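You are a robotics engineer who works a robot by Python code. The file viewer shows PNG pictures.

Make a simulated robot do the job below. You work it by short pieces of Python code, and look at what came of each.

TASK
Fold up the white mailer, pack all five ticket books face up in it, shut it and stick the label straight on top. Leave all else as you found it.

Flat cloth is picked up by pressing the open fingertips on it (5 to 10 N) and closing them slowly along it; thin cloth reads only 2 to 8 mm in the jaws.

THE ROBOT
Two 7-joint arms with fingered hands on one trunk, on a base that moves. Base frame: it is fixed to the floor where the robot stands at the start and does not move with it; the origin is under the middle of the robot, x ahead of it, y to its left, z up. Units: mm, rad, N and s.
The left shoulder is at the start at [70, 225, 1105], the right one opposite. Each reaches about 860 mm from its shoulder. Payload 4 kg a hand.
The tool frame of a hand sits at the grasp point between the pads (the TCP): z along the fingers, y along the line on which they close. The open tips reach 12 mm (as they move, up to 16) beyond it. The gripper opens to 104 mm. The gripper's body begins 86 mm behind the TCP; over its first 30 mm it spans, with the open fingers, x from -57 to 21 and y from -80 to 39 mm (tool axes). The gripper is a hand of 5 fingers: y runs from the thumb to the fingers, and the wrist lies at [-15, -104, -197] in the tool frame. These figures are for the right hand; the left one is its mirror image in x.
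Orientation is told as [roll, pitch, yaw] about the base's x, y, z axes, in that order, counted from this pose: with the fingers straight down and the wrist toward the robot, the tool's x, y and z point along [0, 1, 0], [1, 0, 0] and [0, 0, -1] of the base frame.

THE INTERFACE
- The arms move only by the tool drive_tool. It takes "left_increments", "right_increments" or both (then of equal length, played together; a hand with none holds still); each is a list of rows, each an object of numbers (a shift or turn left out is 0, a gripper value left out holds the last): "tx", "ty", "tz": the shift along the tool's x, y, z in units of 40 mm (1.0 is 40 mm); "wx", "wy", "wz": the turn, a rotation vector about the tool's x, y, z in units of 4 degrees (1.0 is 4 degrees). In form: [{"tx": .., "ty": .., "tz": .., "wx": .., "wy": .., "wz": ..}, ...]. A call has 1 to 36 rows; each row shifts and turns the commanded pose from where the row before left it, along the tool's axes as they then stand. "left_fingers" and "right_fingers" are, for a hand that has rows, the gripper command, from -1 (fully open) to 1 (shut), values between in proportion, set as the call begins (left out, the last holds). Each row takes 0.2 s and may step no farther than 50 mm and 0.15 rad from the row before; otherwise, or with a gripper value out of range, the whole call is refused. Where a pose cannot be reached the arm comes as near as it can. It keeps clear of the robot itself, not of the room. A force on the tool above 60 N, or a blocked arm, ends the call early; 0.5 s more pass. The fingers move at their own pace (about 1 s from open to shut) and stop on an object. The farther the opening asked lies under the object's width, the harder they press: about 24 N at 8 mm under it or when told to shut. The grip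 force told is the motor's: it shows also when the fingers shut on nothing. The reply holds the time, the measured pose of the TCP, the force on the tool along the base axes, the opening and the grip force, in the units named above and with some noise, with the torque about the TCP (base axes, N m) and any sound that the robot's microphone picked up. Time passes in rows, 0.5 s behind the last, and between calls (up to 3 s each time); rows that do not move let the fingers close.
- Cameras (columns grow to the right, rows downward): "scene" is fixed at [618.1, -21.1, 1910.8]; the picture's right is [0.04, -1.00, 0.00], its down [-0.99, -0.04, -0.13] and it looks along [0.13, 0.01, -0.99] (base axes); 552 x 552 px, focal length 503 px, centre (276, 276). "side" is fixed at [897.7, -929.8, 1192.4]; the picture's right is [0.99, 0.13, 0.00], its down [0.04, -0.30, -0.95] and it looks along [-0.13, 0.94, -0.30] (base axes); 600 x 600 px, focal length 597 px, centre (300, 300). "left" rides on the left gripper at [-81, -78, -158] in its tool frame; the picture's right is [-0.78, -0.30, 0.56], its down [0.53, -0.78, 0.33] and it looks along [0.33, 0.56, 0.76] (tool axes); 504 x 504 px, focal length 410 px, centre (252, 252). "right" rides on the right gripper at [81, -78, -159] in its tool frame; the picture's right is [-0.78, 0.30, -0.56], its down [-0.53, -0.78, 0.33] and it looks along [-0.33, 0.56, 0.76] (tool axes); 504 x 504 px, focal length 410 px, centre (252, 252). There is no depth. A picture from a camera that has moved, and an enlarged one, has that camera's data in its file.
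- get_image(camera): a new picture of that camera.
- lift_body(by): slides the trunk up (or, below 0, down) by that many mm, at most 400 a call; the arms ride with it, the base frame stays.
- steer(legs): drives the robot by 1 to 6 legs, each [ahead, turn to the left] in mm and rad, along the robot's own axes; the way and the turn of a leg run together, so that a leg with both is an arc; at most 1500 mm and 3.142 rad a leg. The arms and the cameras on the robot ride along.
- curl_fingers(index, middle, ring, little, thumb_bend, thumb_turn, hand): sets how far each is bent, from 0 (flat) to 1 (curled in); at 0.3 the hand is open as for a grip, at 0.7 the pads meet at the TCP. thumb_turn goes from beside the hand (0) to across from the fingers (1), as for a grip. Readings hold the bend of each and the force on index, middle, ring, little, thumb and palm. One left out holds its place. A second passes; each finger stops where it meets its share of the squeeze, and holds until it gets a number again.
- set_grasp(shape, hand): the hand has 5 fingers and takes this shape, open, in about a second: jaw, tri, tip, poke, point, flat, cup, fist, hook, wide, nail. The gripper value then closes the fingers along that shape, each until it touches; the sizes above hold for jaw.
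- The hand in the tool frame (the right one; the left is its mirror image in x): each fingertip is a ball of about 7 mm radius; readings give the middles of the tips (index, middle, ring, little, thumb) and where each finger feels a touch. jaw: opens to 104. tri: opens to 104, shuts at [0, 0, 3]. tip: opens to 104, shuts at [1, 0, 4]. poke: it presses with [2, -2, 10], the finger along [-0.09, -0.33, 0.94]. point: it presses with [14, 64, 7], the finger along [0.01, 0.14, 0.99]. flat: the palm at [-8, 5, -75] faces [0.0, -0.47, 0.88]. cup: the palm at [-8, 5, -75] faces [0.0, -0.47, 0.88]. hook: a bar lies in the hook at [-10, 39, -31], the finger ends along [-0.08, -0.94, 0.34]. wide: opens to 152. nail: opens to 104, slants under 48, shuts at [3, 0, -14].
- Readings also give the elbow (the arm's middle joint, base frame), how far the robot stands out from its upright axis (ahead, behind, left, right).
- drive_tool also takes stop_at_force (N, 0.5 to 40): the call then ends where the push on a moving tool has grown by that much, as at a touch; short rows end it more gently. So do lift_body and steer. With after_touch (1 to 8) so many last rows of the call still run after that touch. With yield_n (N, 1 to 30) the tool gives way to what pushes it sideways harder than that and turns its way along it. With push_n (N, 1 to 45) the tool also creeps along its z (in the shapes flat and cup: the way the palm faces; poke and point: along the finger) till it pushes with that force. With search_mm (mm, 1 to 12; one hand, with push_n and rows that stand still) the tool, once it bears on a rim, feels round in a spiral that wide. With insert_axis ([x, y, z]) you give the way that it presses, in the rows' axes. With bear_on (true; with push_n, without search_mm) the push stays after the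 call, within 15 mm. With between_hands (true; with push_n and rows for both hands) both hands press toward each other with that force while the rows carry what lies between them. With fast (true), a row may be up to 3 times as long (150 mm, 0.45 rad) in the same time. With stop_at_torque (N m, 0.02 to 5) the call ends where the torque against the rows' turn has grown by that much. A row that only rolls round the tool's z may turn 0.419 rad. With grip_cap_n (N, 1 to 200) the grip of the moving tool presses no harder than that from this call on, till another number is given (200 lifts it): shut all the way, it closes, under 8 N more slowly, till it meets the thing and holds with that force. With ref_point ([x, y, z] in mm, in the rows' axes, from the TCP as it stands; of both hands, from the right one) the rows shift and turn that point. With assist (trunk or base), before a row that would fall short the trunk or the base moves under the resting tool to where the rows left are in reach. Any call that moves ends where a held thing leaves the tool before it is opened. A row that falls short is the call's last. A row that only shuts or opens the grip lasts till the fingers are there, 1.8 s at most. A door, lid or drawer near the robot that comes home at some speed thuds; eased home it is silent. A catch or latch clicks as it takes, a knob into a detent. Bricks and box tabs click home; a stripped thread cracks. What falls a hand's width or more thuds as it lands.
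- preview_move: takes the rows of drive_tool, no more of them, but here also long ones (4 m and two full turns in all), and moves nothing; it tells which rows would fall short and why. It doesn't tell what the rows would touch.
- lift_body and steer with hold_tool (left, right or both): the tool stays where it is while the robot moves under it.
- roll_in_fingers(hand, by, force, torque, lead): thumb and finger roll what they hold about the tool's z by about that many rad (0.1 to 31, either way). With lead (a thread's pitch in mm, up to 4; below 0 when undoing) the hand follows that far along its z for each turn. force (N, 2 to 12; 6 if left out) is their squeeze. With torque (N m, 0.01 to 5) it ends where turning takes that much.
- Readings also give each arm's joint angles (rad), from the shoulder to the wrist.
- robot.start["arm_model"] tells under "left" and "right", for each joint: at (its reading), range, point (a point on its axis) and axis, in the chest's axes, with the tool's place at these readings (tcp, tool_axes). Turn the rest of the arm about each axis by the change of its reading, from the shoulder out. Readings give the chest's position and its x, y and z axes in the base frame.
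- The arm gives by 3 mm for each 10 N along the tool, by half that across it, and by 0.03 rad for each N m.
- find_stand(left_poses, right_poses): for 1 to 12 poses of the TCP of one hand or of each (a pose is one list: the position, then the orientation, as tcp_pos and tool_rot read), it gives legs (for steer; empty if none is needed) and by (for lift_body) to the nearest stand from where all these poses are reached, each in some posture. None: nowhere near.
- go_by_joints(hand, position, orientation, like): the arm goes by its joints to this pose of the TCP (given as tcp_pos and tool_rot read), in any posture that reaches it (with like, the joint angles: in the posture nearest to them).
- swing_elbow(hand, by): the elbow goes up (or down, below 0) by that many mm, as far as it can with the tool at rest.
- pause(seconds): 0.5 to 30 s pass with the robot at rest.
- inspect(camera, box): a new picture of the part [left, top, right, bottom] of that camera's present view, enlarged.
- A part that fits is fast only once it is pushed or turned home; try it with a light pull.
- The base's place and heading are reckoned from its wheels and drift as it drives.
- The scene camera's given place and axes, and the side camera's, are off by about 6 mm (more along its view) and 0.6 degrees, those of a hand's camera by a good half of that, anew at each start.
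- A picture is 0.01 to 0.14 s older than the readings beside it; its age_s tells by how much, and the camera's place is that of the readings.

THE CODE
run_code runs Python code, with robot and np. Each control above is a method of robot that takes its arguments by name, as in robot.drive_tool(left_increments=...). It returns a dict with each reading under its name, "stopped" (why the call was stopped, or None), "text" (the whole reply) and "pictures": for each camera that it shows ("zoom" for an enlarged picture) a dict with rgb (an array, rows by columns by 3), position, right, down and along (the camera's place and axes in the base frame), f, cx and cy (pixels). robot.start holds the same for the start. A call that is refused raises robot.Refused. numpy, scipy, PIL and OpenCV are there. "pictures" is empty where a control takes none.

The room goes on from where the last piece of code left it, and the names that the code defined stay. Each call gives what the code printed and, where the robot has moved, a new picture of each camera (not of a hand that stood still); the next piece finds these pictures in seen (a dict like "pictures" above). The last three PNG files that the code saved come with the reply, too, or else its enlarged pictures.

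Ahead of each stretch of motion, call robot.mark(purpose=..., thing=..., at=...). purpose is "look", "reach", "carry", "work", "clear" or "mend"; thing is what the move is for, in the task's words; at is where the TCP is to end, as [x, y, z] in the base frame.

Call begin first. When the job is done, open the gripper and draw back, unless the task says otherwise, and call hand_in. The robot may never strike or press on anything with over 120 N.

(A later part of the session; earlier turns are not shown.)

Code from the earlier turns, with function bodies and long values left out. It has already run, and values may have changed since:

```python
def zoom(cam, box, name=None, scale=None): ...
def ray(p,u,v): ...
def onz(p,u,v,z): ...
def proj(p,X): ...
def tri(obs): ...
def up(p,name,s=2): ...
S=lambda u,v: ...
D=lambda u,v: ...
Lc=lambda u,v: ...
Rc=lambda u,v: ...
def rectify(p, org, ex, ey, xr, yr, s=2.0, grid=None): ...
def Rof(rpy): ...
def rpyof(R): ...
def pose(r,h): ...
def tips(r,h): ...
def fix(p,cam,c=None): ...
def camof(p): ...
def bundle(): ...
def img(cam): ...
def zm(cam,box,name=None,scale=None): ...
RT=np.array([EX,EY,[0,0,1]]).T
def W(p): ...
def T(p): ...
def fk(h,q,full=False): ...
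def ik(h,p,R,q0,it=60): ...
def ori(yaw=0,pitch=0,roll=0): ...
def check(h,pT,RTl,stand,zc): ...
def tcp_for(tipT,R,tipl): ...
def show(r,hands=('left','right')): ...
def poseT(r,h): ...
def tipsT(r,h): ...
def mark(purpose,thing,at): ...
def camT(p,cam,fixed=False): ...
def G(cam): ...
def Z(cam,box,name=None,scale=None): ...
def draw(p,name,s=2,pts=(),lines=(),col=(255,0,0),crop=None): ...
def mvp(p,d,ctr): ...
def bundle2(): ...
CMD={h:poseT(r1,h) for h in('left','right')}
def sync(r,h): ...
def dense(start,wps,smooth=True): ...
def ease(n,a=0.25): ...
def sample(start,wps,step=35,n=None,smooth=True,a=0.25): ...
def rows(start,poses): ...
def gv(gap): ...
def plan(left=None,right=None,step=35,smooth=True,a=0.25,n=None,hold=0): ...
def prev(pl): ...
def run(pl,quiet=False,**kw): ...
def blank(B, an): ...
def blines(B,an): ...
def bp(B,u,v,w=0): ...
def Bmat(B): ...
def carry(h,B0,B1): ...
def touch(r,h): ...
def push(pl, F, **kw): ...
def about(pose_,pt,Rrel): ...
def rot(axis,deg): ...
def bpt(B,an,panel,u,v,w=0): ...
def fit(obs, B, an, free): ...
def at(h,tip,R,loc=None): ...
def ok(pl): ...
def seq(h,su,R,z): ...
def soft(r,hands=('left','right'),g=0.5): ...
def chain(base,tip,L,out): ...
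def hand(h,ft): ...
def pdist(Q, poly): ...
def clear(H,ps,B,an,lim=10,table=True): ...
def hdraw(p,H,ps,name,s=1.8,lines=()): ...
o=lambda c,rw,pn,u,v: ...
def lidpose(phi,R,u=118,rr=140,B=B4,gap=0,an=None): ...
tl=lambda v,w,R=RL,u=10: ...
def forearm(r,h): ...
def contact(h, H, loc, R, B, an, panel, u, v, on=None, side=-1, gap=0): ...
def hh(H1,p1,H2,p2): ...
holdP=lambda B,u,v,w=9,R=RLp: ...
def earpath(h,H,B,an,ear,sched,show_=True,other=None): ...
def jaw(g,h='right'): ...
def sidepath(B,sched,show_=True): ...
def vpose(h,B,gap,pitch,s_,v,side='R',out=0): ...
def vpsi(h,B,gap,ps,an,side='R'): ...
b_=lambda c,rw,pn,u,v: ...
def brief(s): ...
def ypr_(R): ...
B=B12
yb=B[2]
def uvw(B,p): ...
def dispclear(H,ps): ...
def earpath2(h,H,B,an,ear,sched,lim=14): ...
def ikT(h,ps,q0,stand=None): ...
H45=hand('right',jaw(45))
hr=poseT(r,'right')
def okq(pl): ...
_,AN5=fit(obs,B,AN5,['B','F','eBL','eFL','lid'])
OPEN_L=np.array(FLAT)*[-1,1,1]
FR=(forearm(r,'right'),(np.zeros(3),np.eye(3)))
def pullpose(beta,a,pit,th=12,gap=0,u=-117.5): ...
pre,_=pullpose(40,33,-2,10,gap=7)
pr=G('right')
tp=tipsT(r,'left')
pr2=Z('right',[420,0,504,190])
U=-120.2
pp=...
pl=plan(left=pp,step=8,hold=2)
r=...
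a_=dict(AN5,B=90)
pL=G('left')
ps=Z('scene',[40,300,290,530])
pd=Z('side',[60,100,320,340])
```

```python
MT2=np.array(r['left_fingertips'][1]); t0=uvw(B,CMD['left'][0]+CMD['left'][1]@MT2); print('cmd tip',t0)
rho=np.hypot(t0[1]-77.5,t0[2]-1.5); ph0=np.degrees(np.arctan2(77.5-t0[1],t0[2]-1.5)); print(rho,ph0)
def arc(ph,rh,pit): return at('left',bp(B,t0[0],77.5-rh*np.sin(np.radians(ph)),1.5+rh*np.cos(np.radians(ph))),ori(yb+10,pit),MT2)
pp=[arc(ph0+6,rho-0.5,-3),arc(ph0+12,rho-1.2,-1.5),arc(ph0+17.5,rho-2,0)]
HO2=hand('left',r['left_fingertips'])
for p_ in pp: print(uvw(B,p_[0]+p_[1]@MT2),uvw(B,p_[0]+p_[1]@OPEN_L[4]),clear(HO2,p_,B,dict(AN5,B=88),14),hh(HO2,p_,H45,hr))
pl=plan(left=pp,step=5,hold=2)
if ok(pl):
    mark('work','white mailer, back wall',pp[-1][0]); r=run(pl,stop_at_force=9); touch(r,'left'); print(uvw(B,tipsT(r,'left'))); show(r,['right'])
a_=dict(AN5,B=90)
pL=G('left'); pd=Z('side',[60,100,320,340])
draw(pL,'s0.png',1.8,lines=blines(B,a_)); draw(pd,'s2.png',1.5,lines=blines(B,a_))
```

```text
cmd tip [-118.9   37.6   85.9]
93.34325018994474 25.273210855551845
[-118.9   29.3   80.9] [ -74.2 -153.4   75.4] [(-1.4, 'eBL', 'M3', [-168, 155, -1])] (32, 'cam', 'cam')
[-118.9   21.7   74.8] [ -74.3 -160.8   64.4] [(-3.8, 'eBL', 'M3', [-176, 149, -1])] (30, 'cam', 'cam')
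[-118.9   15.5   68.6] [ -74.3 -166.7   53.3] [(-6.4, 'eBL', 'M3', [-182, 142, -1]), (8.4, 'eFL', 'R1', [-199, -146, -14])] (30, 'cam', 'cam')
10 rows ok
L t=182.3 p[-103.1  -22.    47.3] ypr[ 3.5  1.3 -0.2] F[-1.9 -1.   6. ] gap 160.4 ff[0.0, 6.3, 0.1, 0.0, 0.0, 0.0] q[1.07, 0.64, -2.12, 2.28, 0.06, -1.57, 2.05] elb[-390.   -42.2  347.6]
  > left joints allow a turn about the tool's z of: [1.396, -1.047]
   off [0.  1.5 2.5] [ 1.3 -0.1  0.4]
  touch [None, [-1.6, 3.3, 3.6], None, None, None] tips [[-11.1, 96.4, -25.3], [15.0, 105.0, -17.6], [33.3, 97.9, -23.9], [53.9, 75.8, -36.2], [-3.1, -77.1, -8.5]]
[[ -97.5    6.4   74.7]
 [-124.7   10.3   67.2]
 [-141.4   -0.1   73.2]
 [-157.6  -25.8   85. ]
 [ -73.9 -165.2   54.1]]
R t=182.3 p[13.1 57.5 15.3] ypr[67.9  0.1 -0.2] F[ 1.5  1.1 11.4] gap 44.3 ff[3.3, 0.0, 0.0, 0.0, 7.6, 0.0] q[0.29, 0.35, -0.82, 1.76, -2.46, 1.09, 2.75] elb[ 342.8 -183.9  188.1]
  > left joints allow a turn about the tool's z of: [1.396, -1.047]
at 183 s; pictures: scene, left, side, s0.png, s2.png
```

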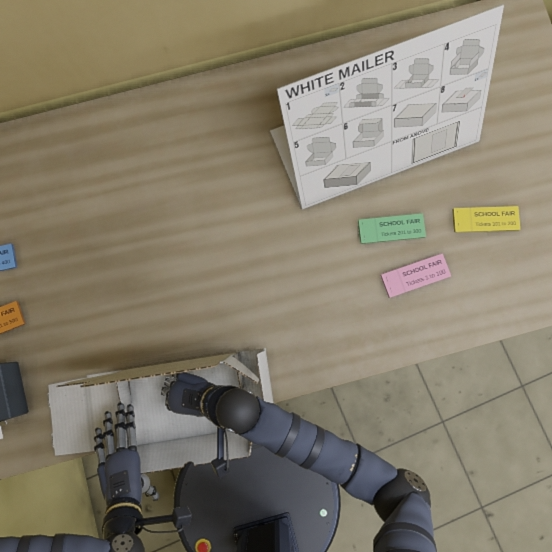

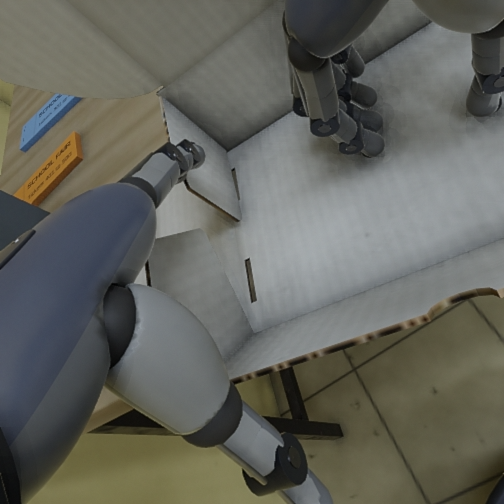

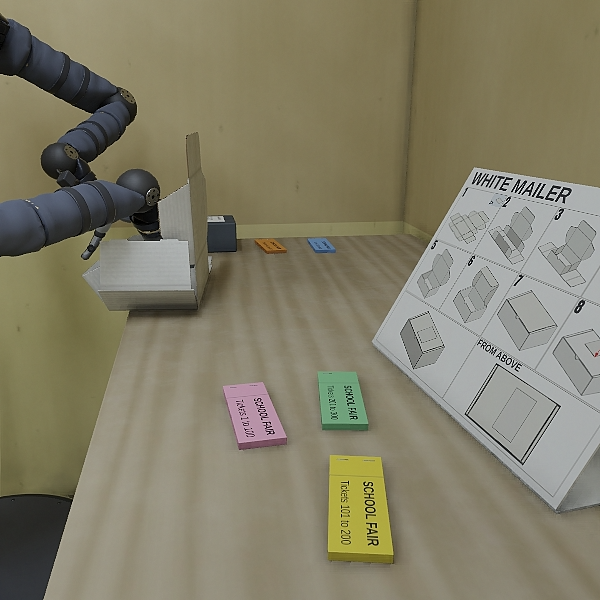

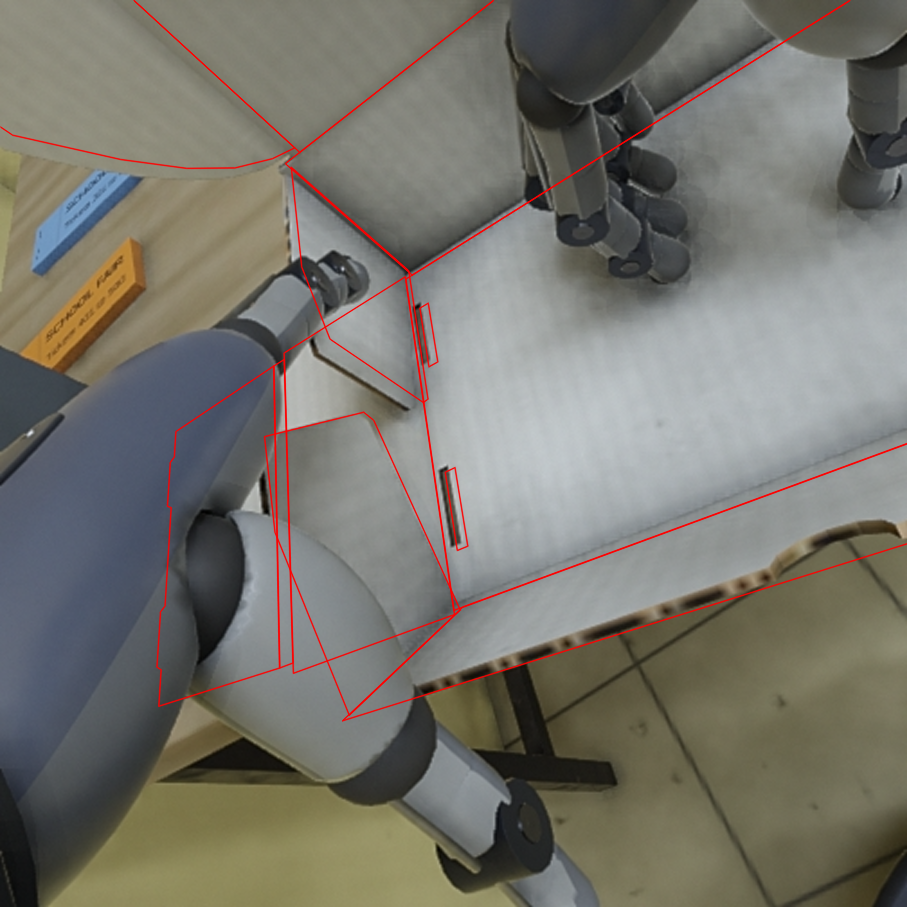

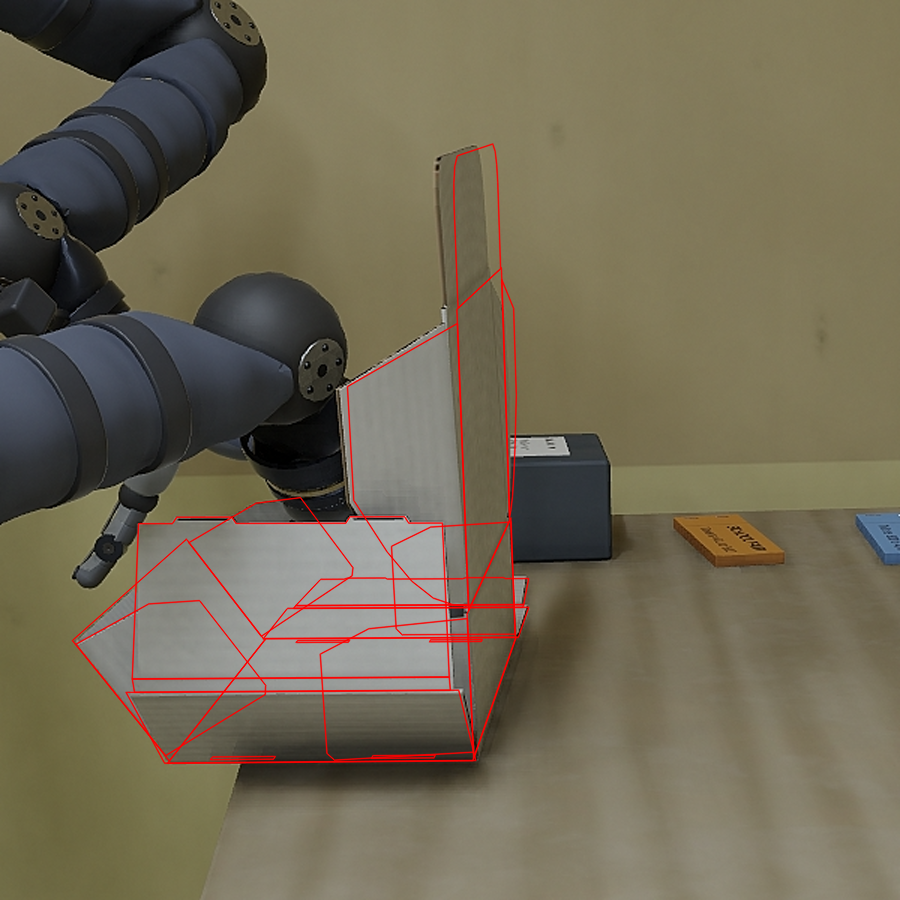

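```python
mark('work','white mailer, front wall',poseT(r,'left')[0])
r=robot.curl_fingers(hand='left',thumb_bend=0.70); print(r['left_bend'],r['left_finger forces'])
for k in range(5):
    if abs(r['left_bend'][4]-0.70)<0.02: break
    r=robot.pause(seconds=0.6); print(r['left_bend'],r['left_finger forces'])
show(r); touch(r,'left'); print(uvw(B,tipsT(r,'left')))
a_=dict(AN5,B=91.5,F=85)
pL=G('left'); pd=Z('side',[60,180,260,340])
draw(pL,'s0.png',1.8,lines=blines(B,a_)); draw(pd,'s2.png',1.5,lines=blines(B,a_))
```

```text
[0.0, 0.0, 0.0, 0.0, 0.32, 1.0] [0.0, 2.7, 0.0, 0.0, 0.4, 0.1]
[0.0, 0.0, 0.0, 0.0, 0.78, 0.88] [0.1, 6.1, 0.0, 0.0, 0.2, 0.1]
[0.0, 0.0, 0.0, 0.0, 0.75, 0.92] [0.1, 3.1, 0.0, 0.0, 0.3, 0.1]
[0.0, 0.0, 0.0, 0.0, 0.33, 0.94] [0.1, 6.1, 0.0, 0.1, 0.7, 0.0]
[0.0, 0.01, 0.0, 0.0, 0.33, 0.95] [0.0, 5.8, 0.1, 0.0, 1.0, 0.0]
[0.0, 0.01, 0.0, 0.0, 0.33, 0.95] [0.0, 5.8, 0.1, 0.0, 1.0, 0.1]
L t=187.6 p[-102.9  -22.7   47.6] ypr[ 3.6  1.3 -0.2] F[ 0.3 -3.3  4.9] gap 89.2 ff[0.0, 5.8, 0.1, 0.0, 1.0, 0.1] q[1.07, 0.64, -2.12, 2.28, 0.06, -1.57, 2.06] elb[-387.9  -45.   346.1]
R t=187.6 p[13.1 57.5 15.3] ypr[67.9  0.1 -0.2] F[ 0.7  0.7 12. ] gap 44.3 ff[3.2, 0.0, 0.0, 0.1, 7.9, 0.1] q[0.29, 0.35, -0.82, 1.76, -2.46, 1.09, 2.75] elb[ 342.8 -183.9  188.1]
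  touch [None, [-1.1, 2.5, 3.7], None, None, [-1.5, 6.8, -2.8]] tips [[-12.3, 95.5, -25.0], [2.9, 104.7, -17.8], [33.3, 97.9, -23.9], [54.2, 76.2, -37.0], [4.9, -2.7, 3.0]]
[[ -95.9    5.1   74.7]
 [-112.6   11.6   67.7]
 [-141.2   -0.8   73.5]
 [-157.8  -26.2   86.1]
 [ -95.   -93.9   44.5]]
at 188 s; pictures: scene, left, side, s0.png, s2.png
```

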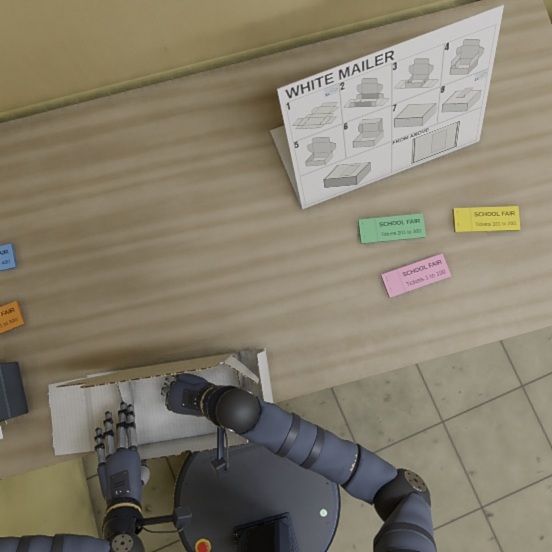

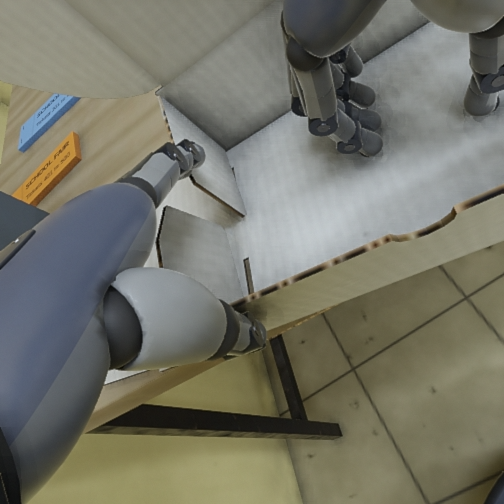

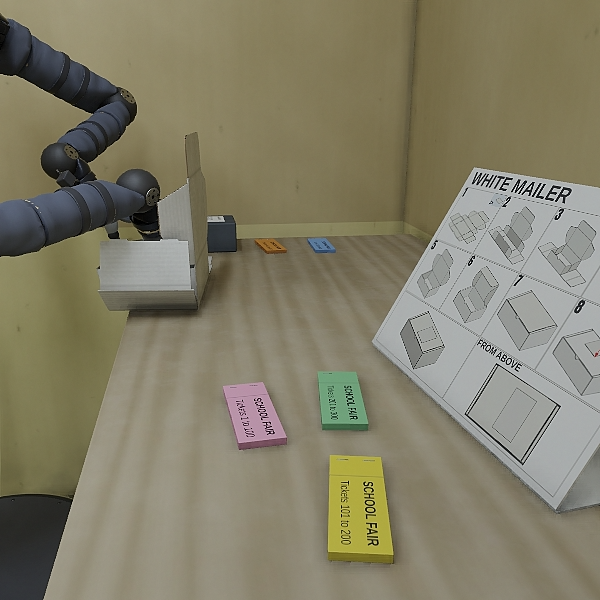

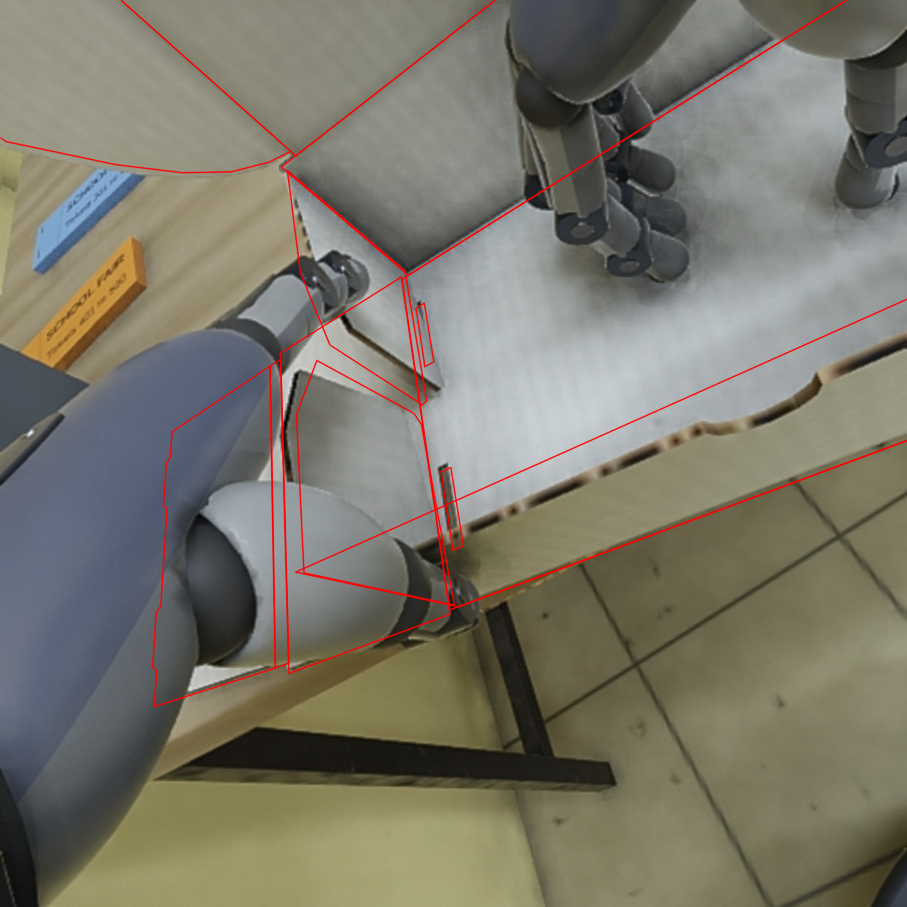

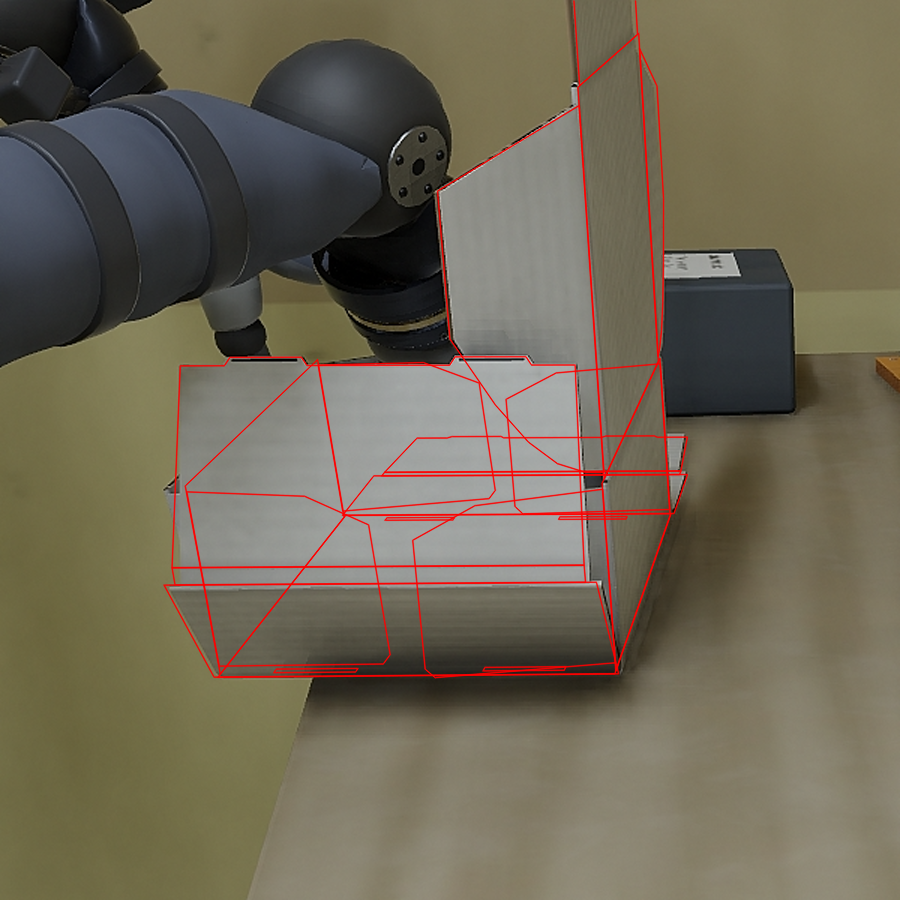

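```python
r=robot.curl_fingers(hand='left',thumb_bend=0.755); print(r['left_bend'],r['left_finger forces'])
show(r); touch(r,'left'); print(uvw(B,tipsT(r,'left')))
a_=dict(AN5,B=91.5,F=88,eBL=95)
pL=G('left'); pd=Z('side',[60,180,260,340]); ps=Z('scene',[130,320,290,480])
draw(pL,'s0.png',1.8,lines=blines(B,a_)); draw(pd,'s2.png',1.5,lines=blines(B,a_)); draw(ps,'s1.png',1.6,lines=blines(B,a_))
```

```text
[0.0, 0.0, 0.0, 0.0, 0.77, 0.82] [0.0, 6.8, 0.0, 0.0, 0.1, 0.0]
L t=188.8 p[-103.2  -22.5   47.9] ypr[ 3.7  1.1 -0.1] F[-1.  -3.9  5.5] gap 95.9 ff[0.0, 6.8, 0.0, 0.0, 0.1, 0.0] q[1.07, 0.64, -2.12, 2.28, 0.07, -1.57, 2.06] elb[-387.9  -45.   346.1]
R t=188.8 p[13.1 57.5 15.3] ypr[67.9  0.1 -0.2] F[ 0.6  0.8 11. ] gap 44.3 ff[3.1, 0.0, 0.0, 0.1, 7.7, 0.0] q[0.29, 0.35, -0.82, 1.76, -2.46, 1.09, 2.75] elb[ 342.8 -183.9  188.1]
  touch [None, [-1.6, 2.2, 4.0], None, None, None] tips [[-12.3, 95.5, -25.0], [7.6, 104.4, -18.2], [33.3, 97.9, -23.9], [54.7, 76.1, -37.1], [-4.9, -11.4, 4.2]]
[[ -96.5    5.3   74.8]
 [-117.7   10.6   68.2]
 [-141.7   -0.7   73.7]
 [-158.7  -26.3   86.4]
 [ -84.1 -100.5   43.5]]
at 189 s; pictures: scene, left, side, s0.png, s2.png, s1.png
```

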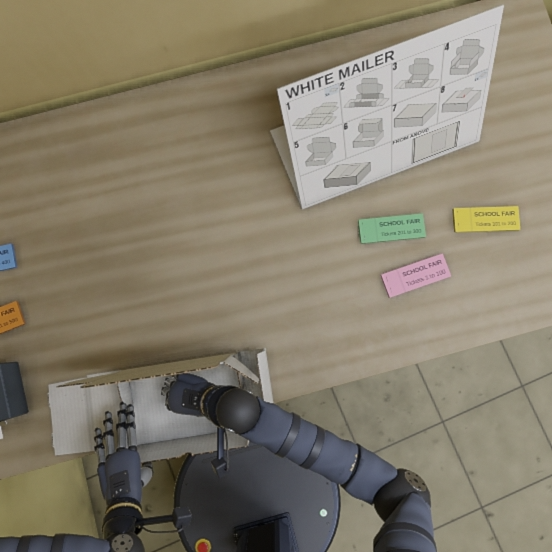

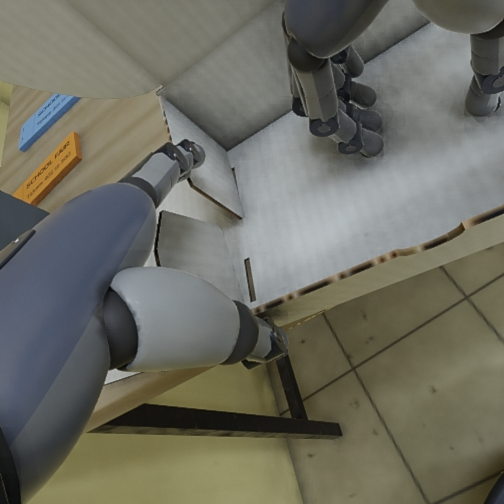

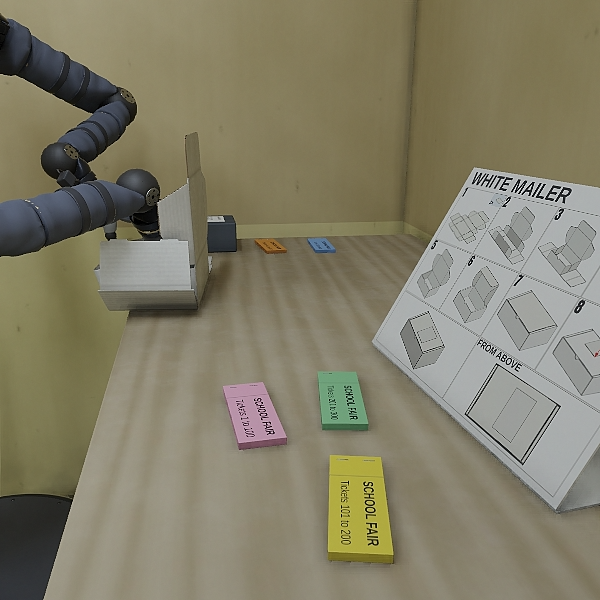

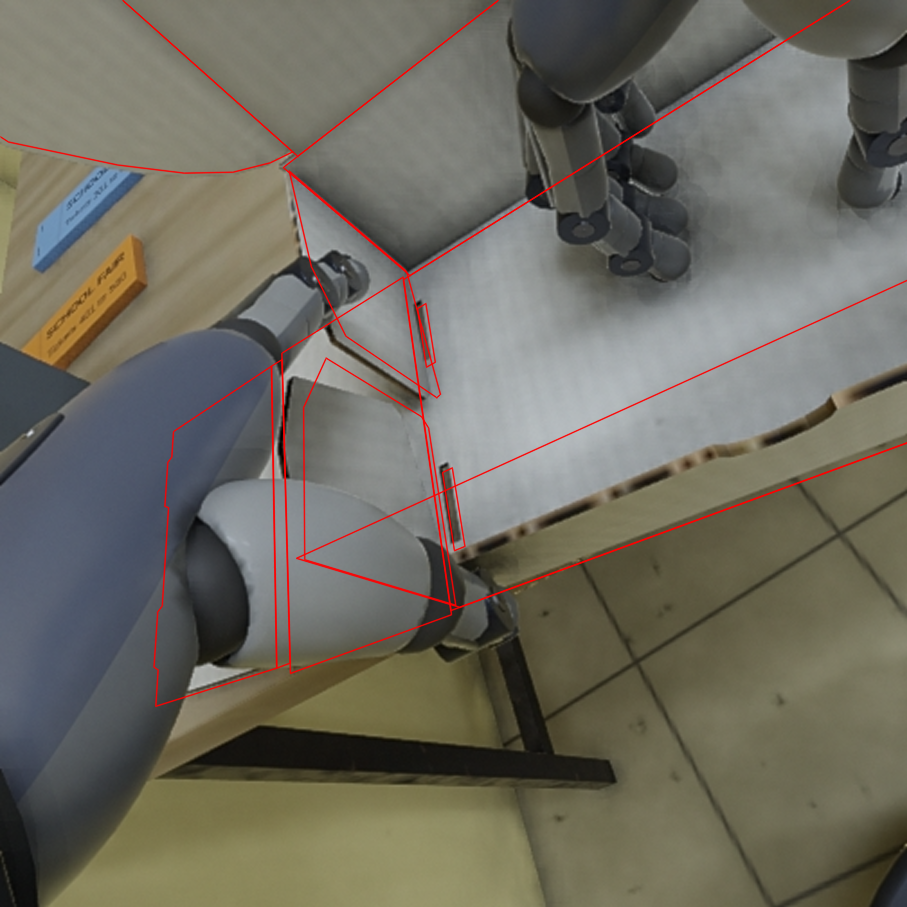

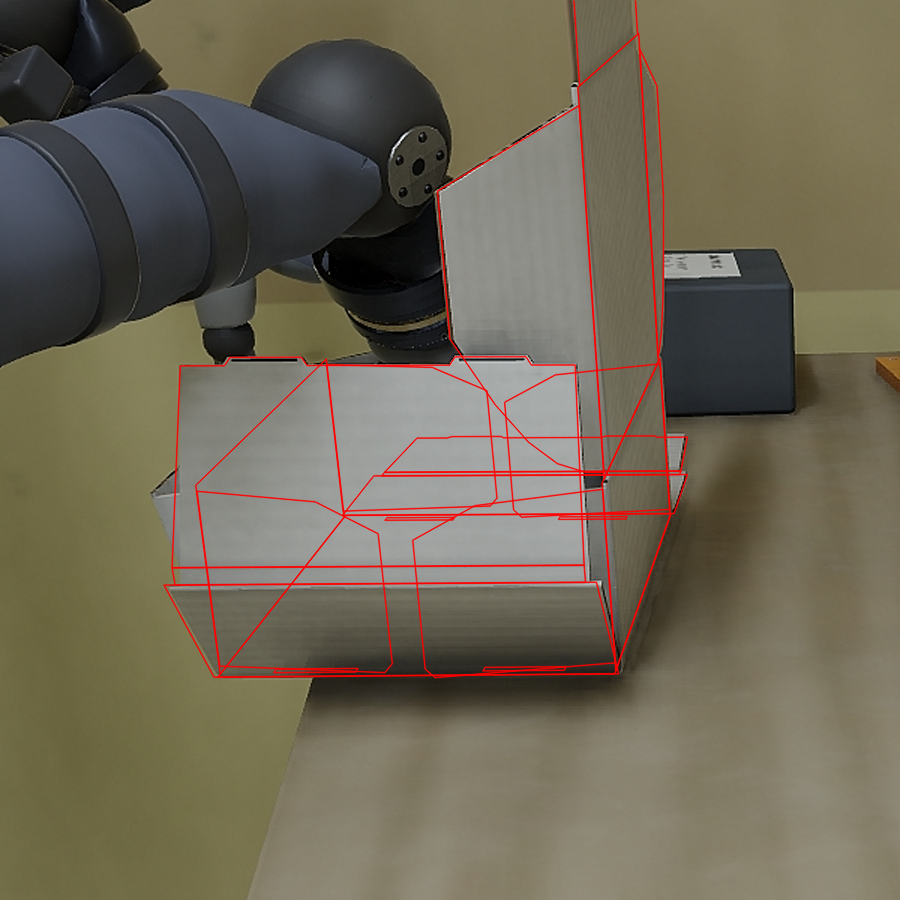

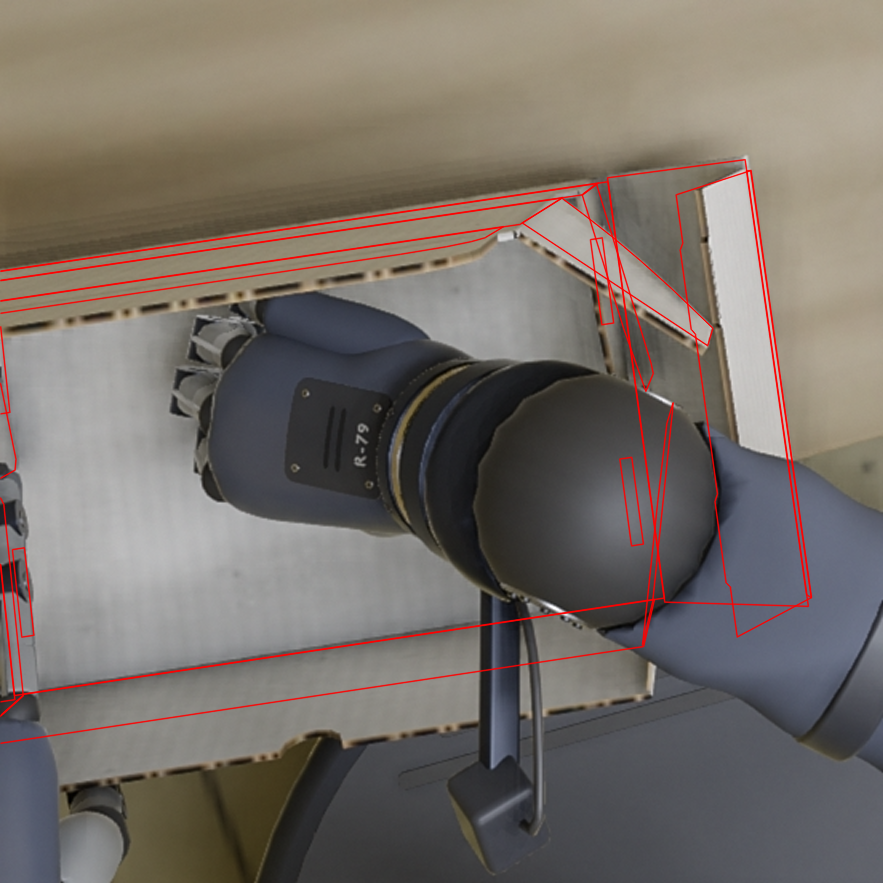

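```python
for k in range(5):
    r=robot.pause(seconds=0.5); print(r['left_bend'],r['left_finger forces'],r['left_fingertips'][1],r['left_fingertips'][4],np.round(np.array(r['left_ft_force'])@RT,1))
```

```text
[0.0, 0.0, 0.0, 0.0, 0.77, 0.82] [0.0, 0.7, 0.0, 0.0, 0.3, 0.0] [18.9, 110.0, -26.3] [-4.9, -11.4, 4.2] [-1.1  0.1  0. ]
[0.0, 0.01, 0.0, 0.0, 0.78, 0.82] [0.1, 7.1, 0.0, 0.0, 0.3, 0.0] [5.6, 103.8, -16.6] [-4.9, -12.8, 4.3] [-0.4 -4.3  6.8]
[0.0, 0.0, 0.0, 0.0, 0.14, 1.0] [0.0, 1.3, 0.0, 0.1, 0.8, 0.0] [17.1, 106.6, -21.4] [-5.9, -12.8, 4.9] [ 1.1 -1.6  1.7]
[0.0, 0.0, 0.0, 0.0, 0.0, 0.8] [0.0, 6.4, 0.0, 0.0, 0.1, 0.0] [5.4, 105.0, -18.0] [-23.0, -15.7, 5.0] [-0.  -3.4  5.2]
[0.0, 0.0, 0.0, 0.0, 0.32, 0.75] [0.0, 1.0, 0.1, 0.0, 0.0, 0.0] [16.5, 109.6, -23.5] [-22.4, -17.1, 5.3] [-0.5 -0.8  1.4]
at 192 s; pictures: scene, left, side
```

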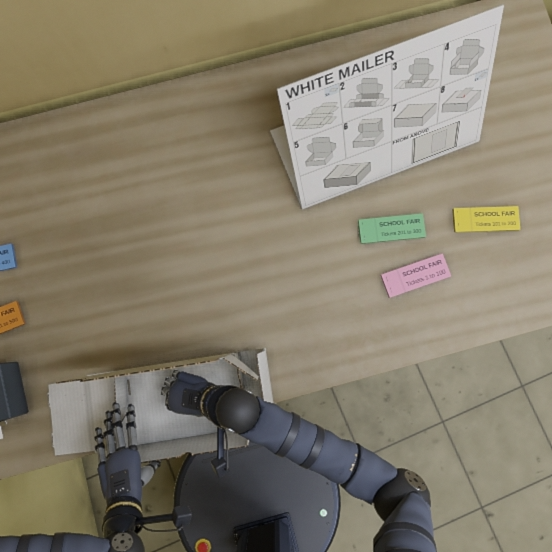

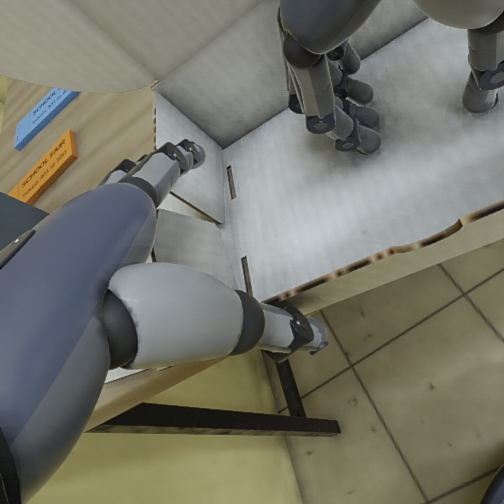

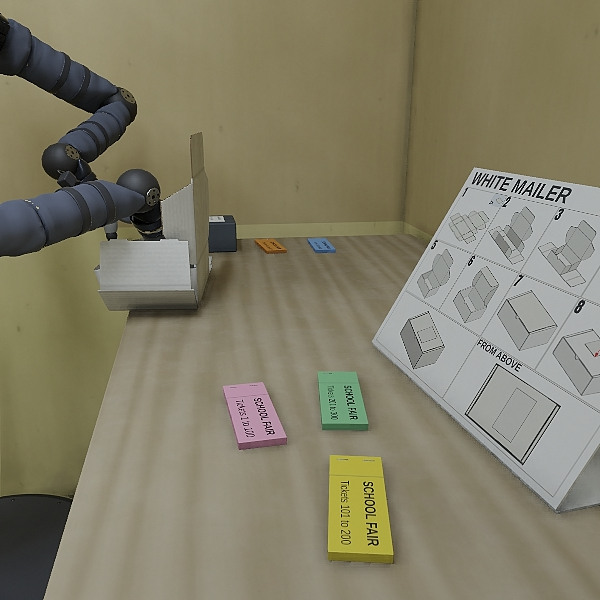

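```python
MT3=np.array([11,107,-20.]); t1=uvw(B,CMD['left'][0]+CMD['left'][1]@MT3); print(t1)
def arc2(v,h,pit,th=10,u=-119): return at('left',bp(B,u,v,h),ori(yb+th,pit),MT3)
pp=[arc2(18,74,-6),arc2(28,82,-12),arc2(44,89,-12),arc2(66,95,-8,8),arc2(90,104,-4,5),arc2(112,118,-2,3,-121)]
Hn=hand('left',r['left_fingertips'])
for p_ in pp: print(uvw(B,p_[0]+p_[1]@np.array(r['left_fingertips'][4])),hh(Hn,p_,H45,hr),hh(Hn,p_,*FR)[0],clear(Hn,p_,B,dict(AN5,B=56,F=66),8))
pl=plan(left=pp,step=13)
if ok(pl):
    mark('mend','white mailer, front and back walls',pp[-1][0]); r=run(pl)
    r=robot.set_grasp(shape='wide',hand='left'); r=robot.pause(seconds=0.6); show(r); touch(r,'left'); print(uvw(B,tipsT(r,'left')))
pr=G('right'); pL=G('left'); pd=Z('side',[60,120,360,420])
a_=dict(AN5,B=56,F=66)
draw(pr,'s0.png',2,lines=blines(B,a_)); draw(pd,'s1.png',1.5,lines=blines(B,a_)); draw(pL,'s2.png',2,lines=blines(B,a_))
```

```text
[-120.2   12.2   64.8]
[ -64.2 -100.3   61.8] (36, 'cam', 'cam') 101 [(-5.8, 'F', 'T3', [-64, -142, 4])]
[-64.1 -90.9  83.1] (52, 'cam', 'cam') 90 [(6.4, 'eBL', 'M3', [-203, 120, -8])]
[-64.1 -74.9  90.1] (58, 'cam', 'cam') 83 [(0.1, 'eBL', 'M3', [-194, 135, -8])]
[-68.3 -54.5  87.2] (57, 'cam', 'cam') 81 [(3.4, 'eBL', 'M3', [-179, 152, -7])]
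[-74.8 -32.2  87.4] (50, 'T3', 'I1') 82 []
[-81.1 -11.   97. ] (51, 'T3', 'I1') 86 []
13 rows ok
L t=195.1 p[-104.5   75.4  102.3] ypr[-3.9 -2.2 -0.1] F[-0.1  0.4  0. ] gap 108.1 ff[0.0, 0.0, 0.0, 0.0, 0.1, 0.0] q[1.32, 0.73, -1.97, 2.18, 0.42, -1.26, 1.72] elb[-412.2  -32.6  415.8]
  > left joints allow a turn about the tool's z of: [1.047, -1.571]
   off [0.6 1.6 0.6] [-0.2 -0.  -0. ]
L t=196.6 p[-104.9   75.5  103.2] ypr[-3.9 -2.2 -0.2] F[0.1 0.2 0.9] gap 151.6 ff[0.0, 0.0, 0.0, 0.0, 0.0, 0.1] q[1.32, 0.74, -1.97, 2.18, 0.42, -1.26, 1.72] elb[-412.1  -33.6  413.4]
R t=196.6 p[12.9 57.8 15.3] ypr[67.9  0.1 -0.1] F[ 0.4 -0.3 12.4] gap 44.2 ff[3.5, 0.0, 0.0, 0.0, 8.3, 0.0] q[0.29, 0.35, -0.82, 1.77, -2.46, 1.09, 2.75] elb[ 342.8 -183.9  188.1]
  touch [None, None, None, None, None] tips [[-6.3, 83.5, -15.0], [10.9, 82.9, -13.6], [27.8, 83.9, -17.0], [45.1, 77.5, -37.5], [-1.1, -84.6, -15.6]]
[[-102.6   91.1  115. ]
 [-119.8   89.5  113.6]
 [-136.7   89.7  116.9]
 [-153.7   83.2  137.6]
 [ -99.1  -76.9  122. ]]
at 197 s; pictures: scene, left, side, s0.png, s1.png, s2.png
```

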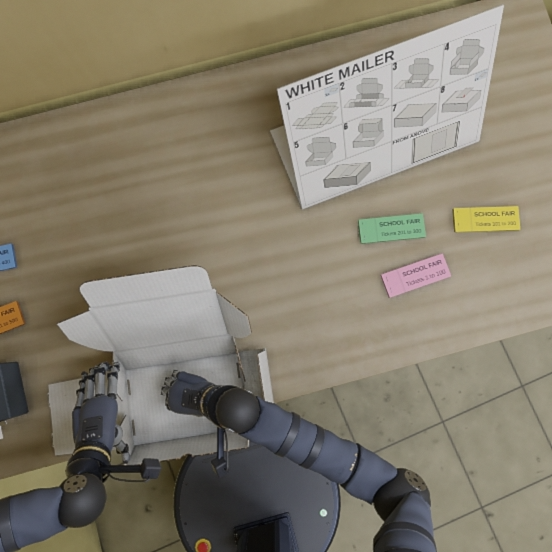

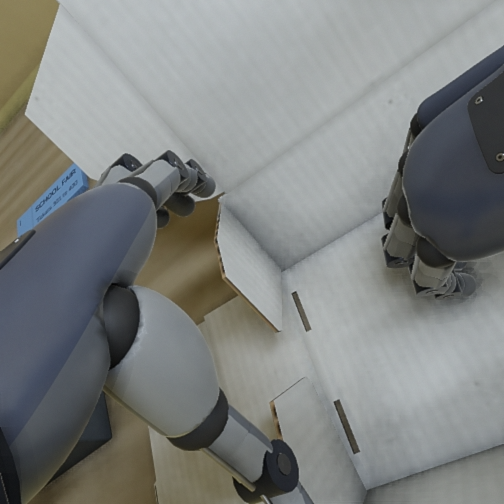

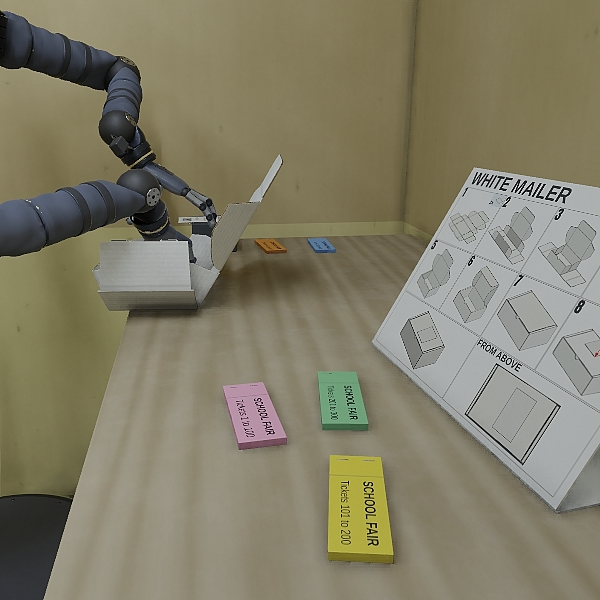

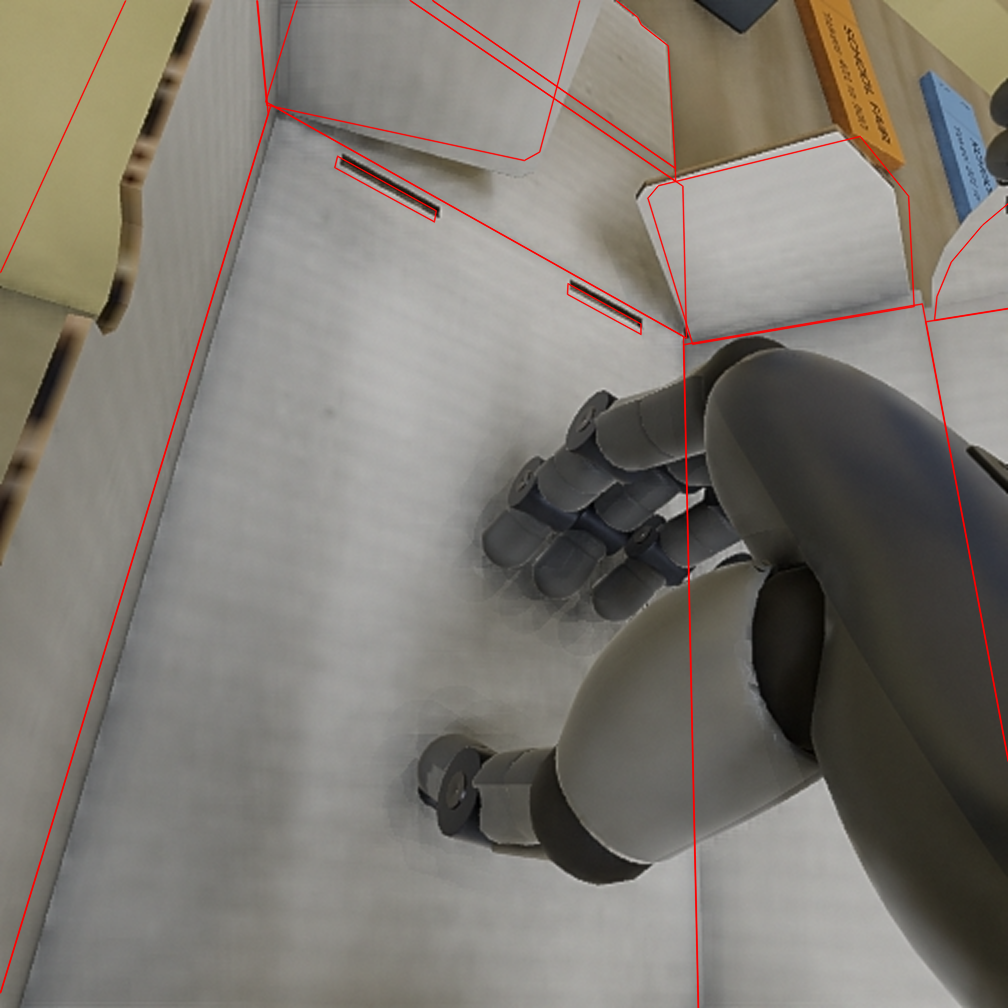

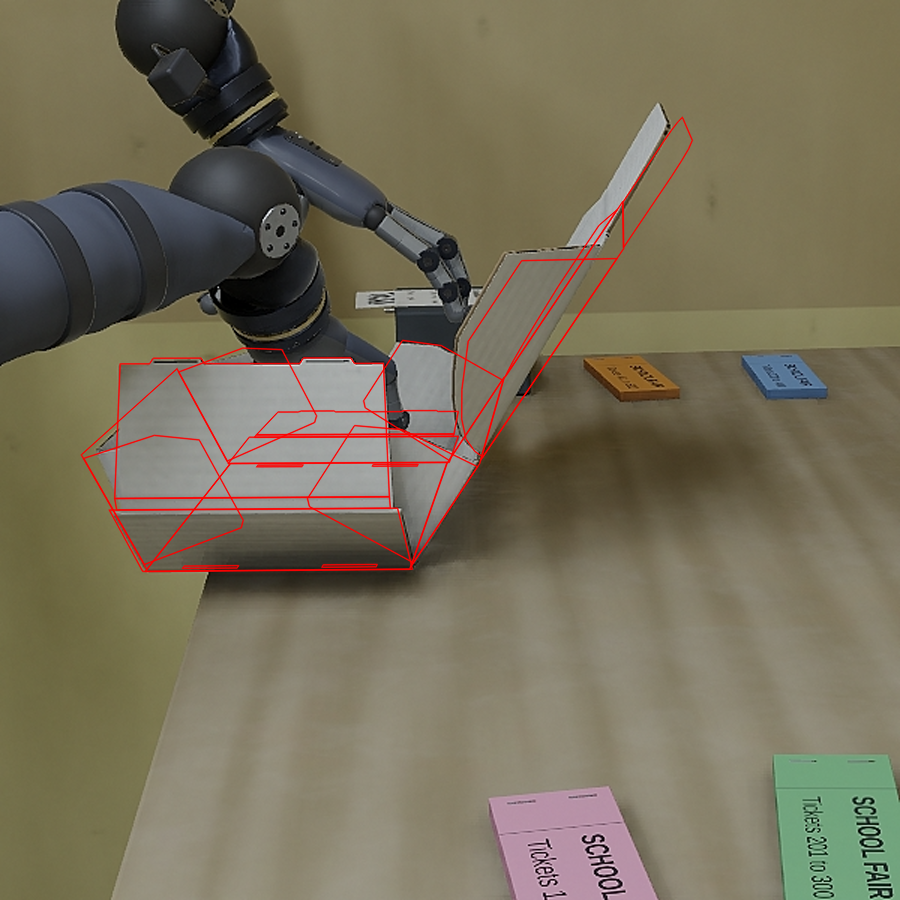

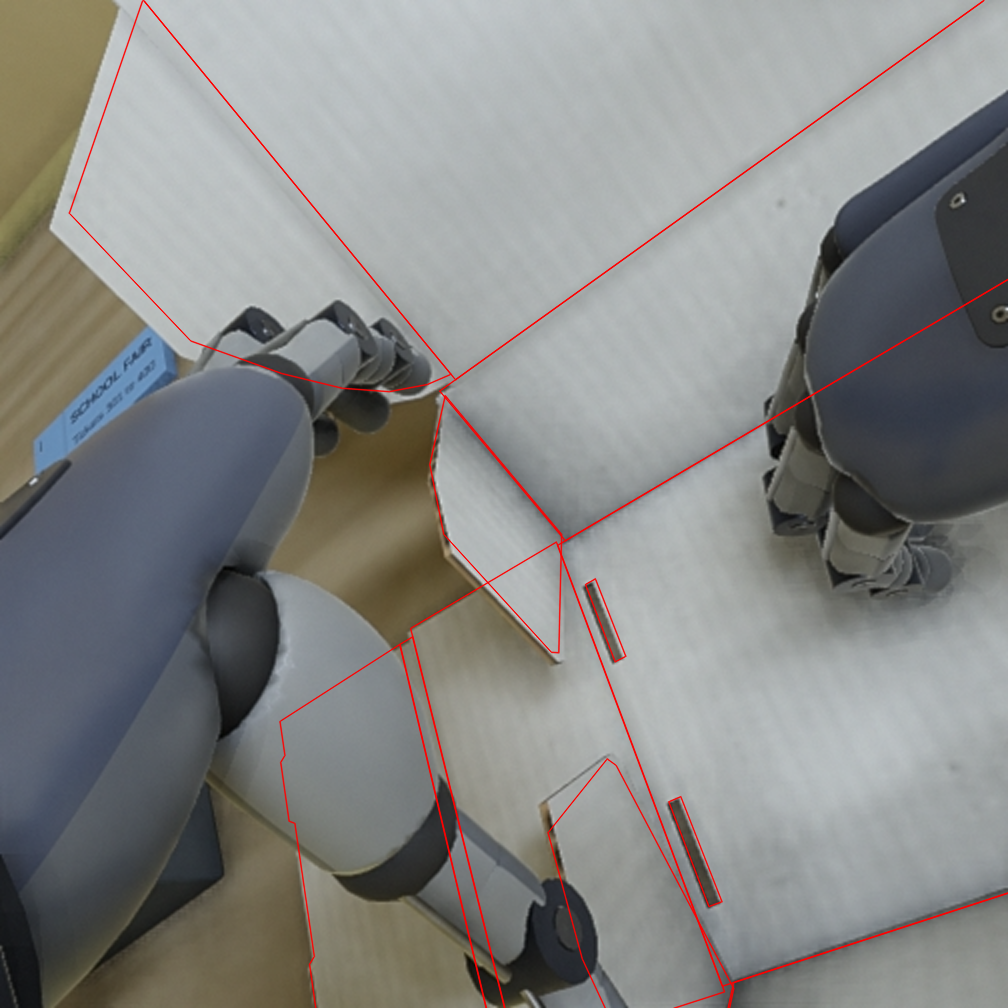

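```python
obs=[(pL,447/2,553/2,'eBL',-191,137,0),(pL,430/2,483/2,'eBL',-166.5,149,0),(pL,558/2,662/2,'eBL',-189,82,0),(pL,50/2,228/2,'wL',-178,275,0),(pL,612/2,756/2,'eFL',-189,-82,0),(pL,544/2,805/2,'eFL',-191,-137,0),
 (pr,838/2,130/2,'eBL',-191,137,0),(pr,894/2,186/2,'eBL',-166.5,149,0),(pr,641/2,188/2,'eBL',-189,82,0),(pr,522/2,175/2,'eFL',-189,-82,0),
 (pd,403/1.5,342/1.5,'eBL',-191,137,0),(pd,476/1.5,458/1.5,'B',118,154.5,0),(pd,97/1.5,452/1.5,'F',118,-154.5,0),(pd,602/1.5,246/1.5,'lid',110.7,305.8,0)]
_,AN6=fit(obs,B,AN5,['B','F','eBL','eFL']); AN6['oR']=43
WL=np.array(r['left_fingertips']); HWL=hand('left',WL)
def earpose(beta,dl,a,pit,th,gap,tips=WL,du=-2.0,Bq=None):
    H=hand('left',tips); an=dict(AN6,B=beta,eBL=90+dl); R=ori(yb+th,pit); M=blank(B,an)[1]['eBL']; n=M[:3,1]
    p0=(M@np.array([-(117.5+a),175,0,1]))[:3]; ps=at('left',p0,R,tips[1])
    for _ in range(8):
        c=[x for x in clear(H,ps,B,an,999,False) if x[1]=='eBL'][0][0]; ps=(ps[0]-n*(c-gap),R)
    ps=(ps[0]+bp((0,0,yb),du,0,0),R)
    t=uvw(B,ps[0]+R@tips[1]); print(beta,dl,'tip',t,'thumb',uvw(B,ps[0]+R@tips[4]),clear(H,ps,B,an,10),hh(H,ps,H45,hr))
    return ps
soft(r,['left'])
b0=AN6['B']
pp=[earpose(*x) for x in [(b0,0,34,-3,3,9),(b0,0,35,-3,3,0),(66,3,37,-3,3,-1),(73,10,40,-3,3,-1),(80,18,43,-2,2,-1),(85,24,45,2,1,-1),(88,30,46,10,0,-1)]]
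pl=plan(left=pp,step=8,hold=1); good=ok(pl)
```

```text
fit {'B': 59.3, 'F': 72.0, 'eBL': 88.5, 'eFL': 89.3} res mm [0.4 1.  0.9 2.7 0.6 1.4 1.7 1.  1.6 1.2 5.3 1.9 2.2 5.7]
59.277454950932096 0 tip [-119.5   94.    95.8] thumb [-98.8 -72.3 106.6] [(9.2, 'eBL', 'M3', [-151, 167, -2])] (67, 'cam', 'cam')
59.277454950932096 0 tip [-119.5   88.5   88.5] thumb [-98.8 -77.8  99.3] [(0.3, 'eBL', 'M3', [-152, 158, -2])] (61, 'cam', 'cam')
66 3 tip [-117.6   76.    88.9] thumb [-96.8 -90.3  99.6] [(-0.8, 'eBL', 'M3', [-154, 157, -2])] (56, 'cam', 'cam')
73 10 tip [-112.6   63.    88.7] thumb [ -91.8 -103.4   99.4] [(-0.7, 'eBL', 'M3', [-157, 157, -2])] (49, 'cam', 'cam')
80 18 tip [-106.2   50.9   86.3] thumb [ -88.4 -115.9   94.1] [(-0.8, 'eBL', 'M3', [-160, 156, -2])] (42, 'cam', 'cam')
85 24 tip [-101.2   43.4   83.6] thumb [ -86.3 -123.8   79.7] [(-0.8, 'eBL', 'M3', [-162, 156, -2])] (34, 'cam', 'cam')
88 30 tip [-96.5  40.4  81.5] thumb [ -84.5 -124.9   54.4] [(-0.8, 'eBL', 'M3', [-162, 156, -2])] (31, 'cam', 'cam')
19 rows ok
at 197 s; pictures: scene, side
```

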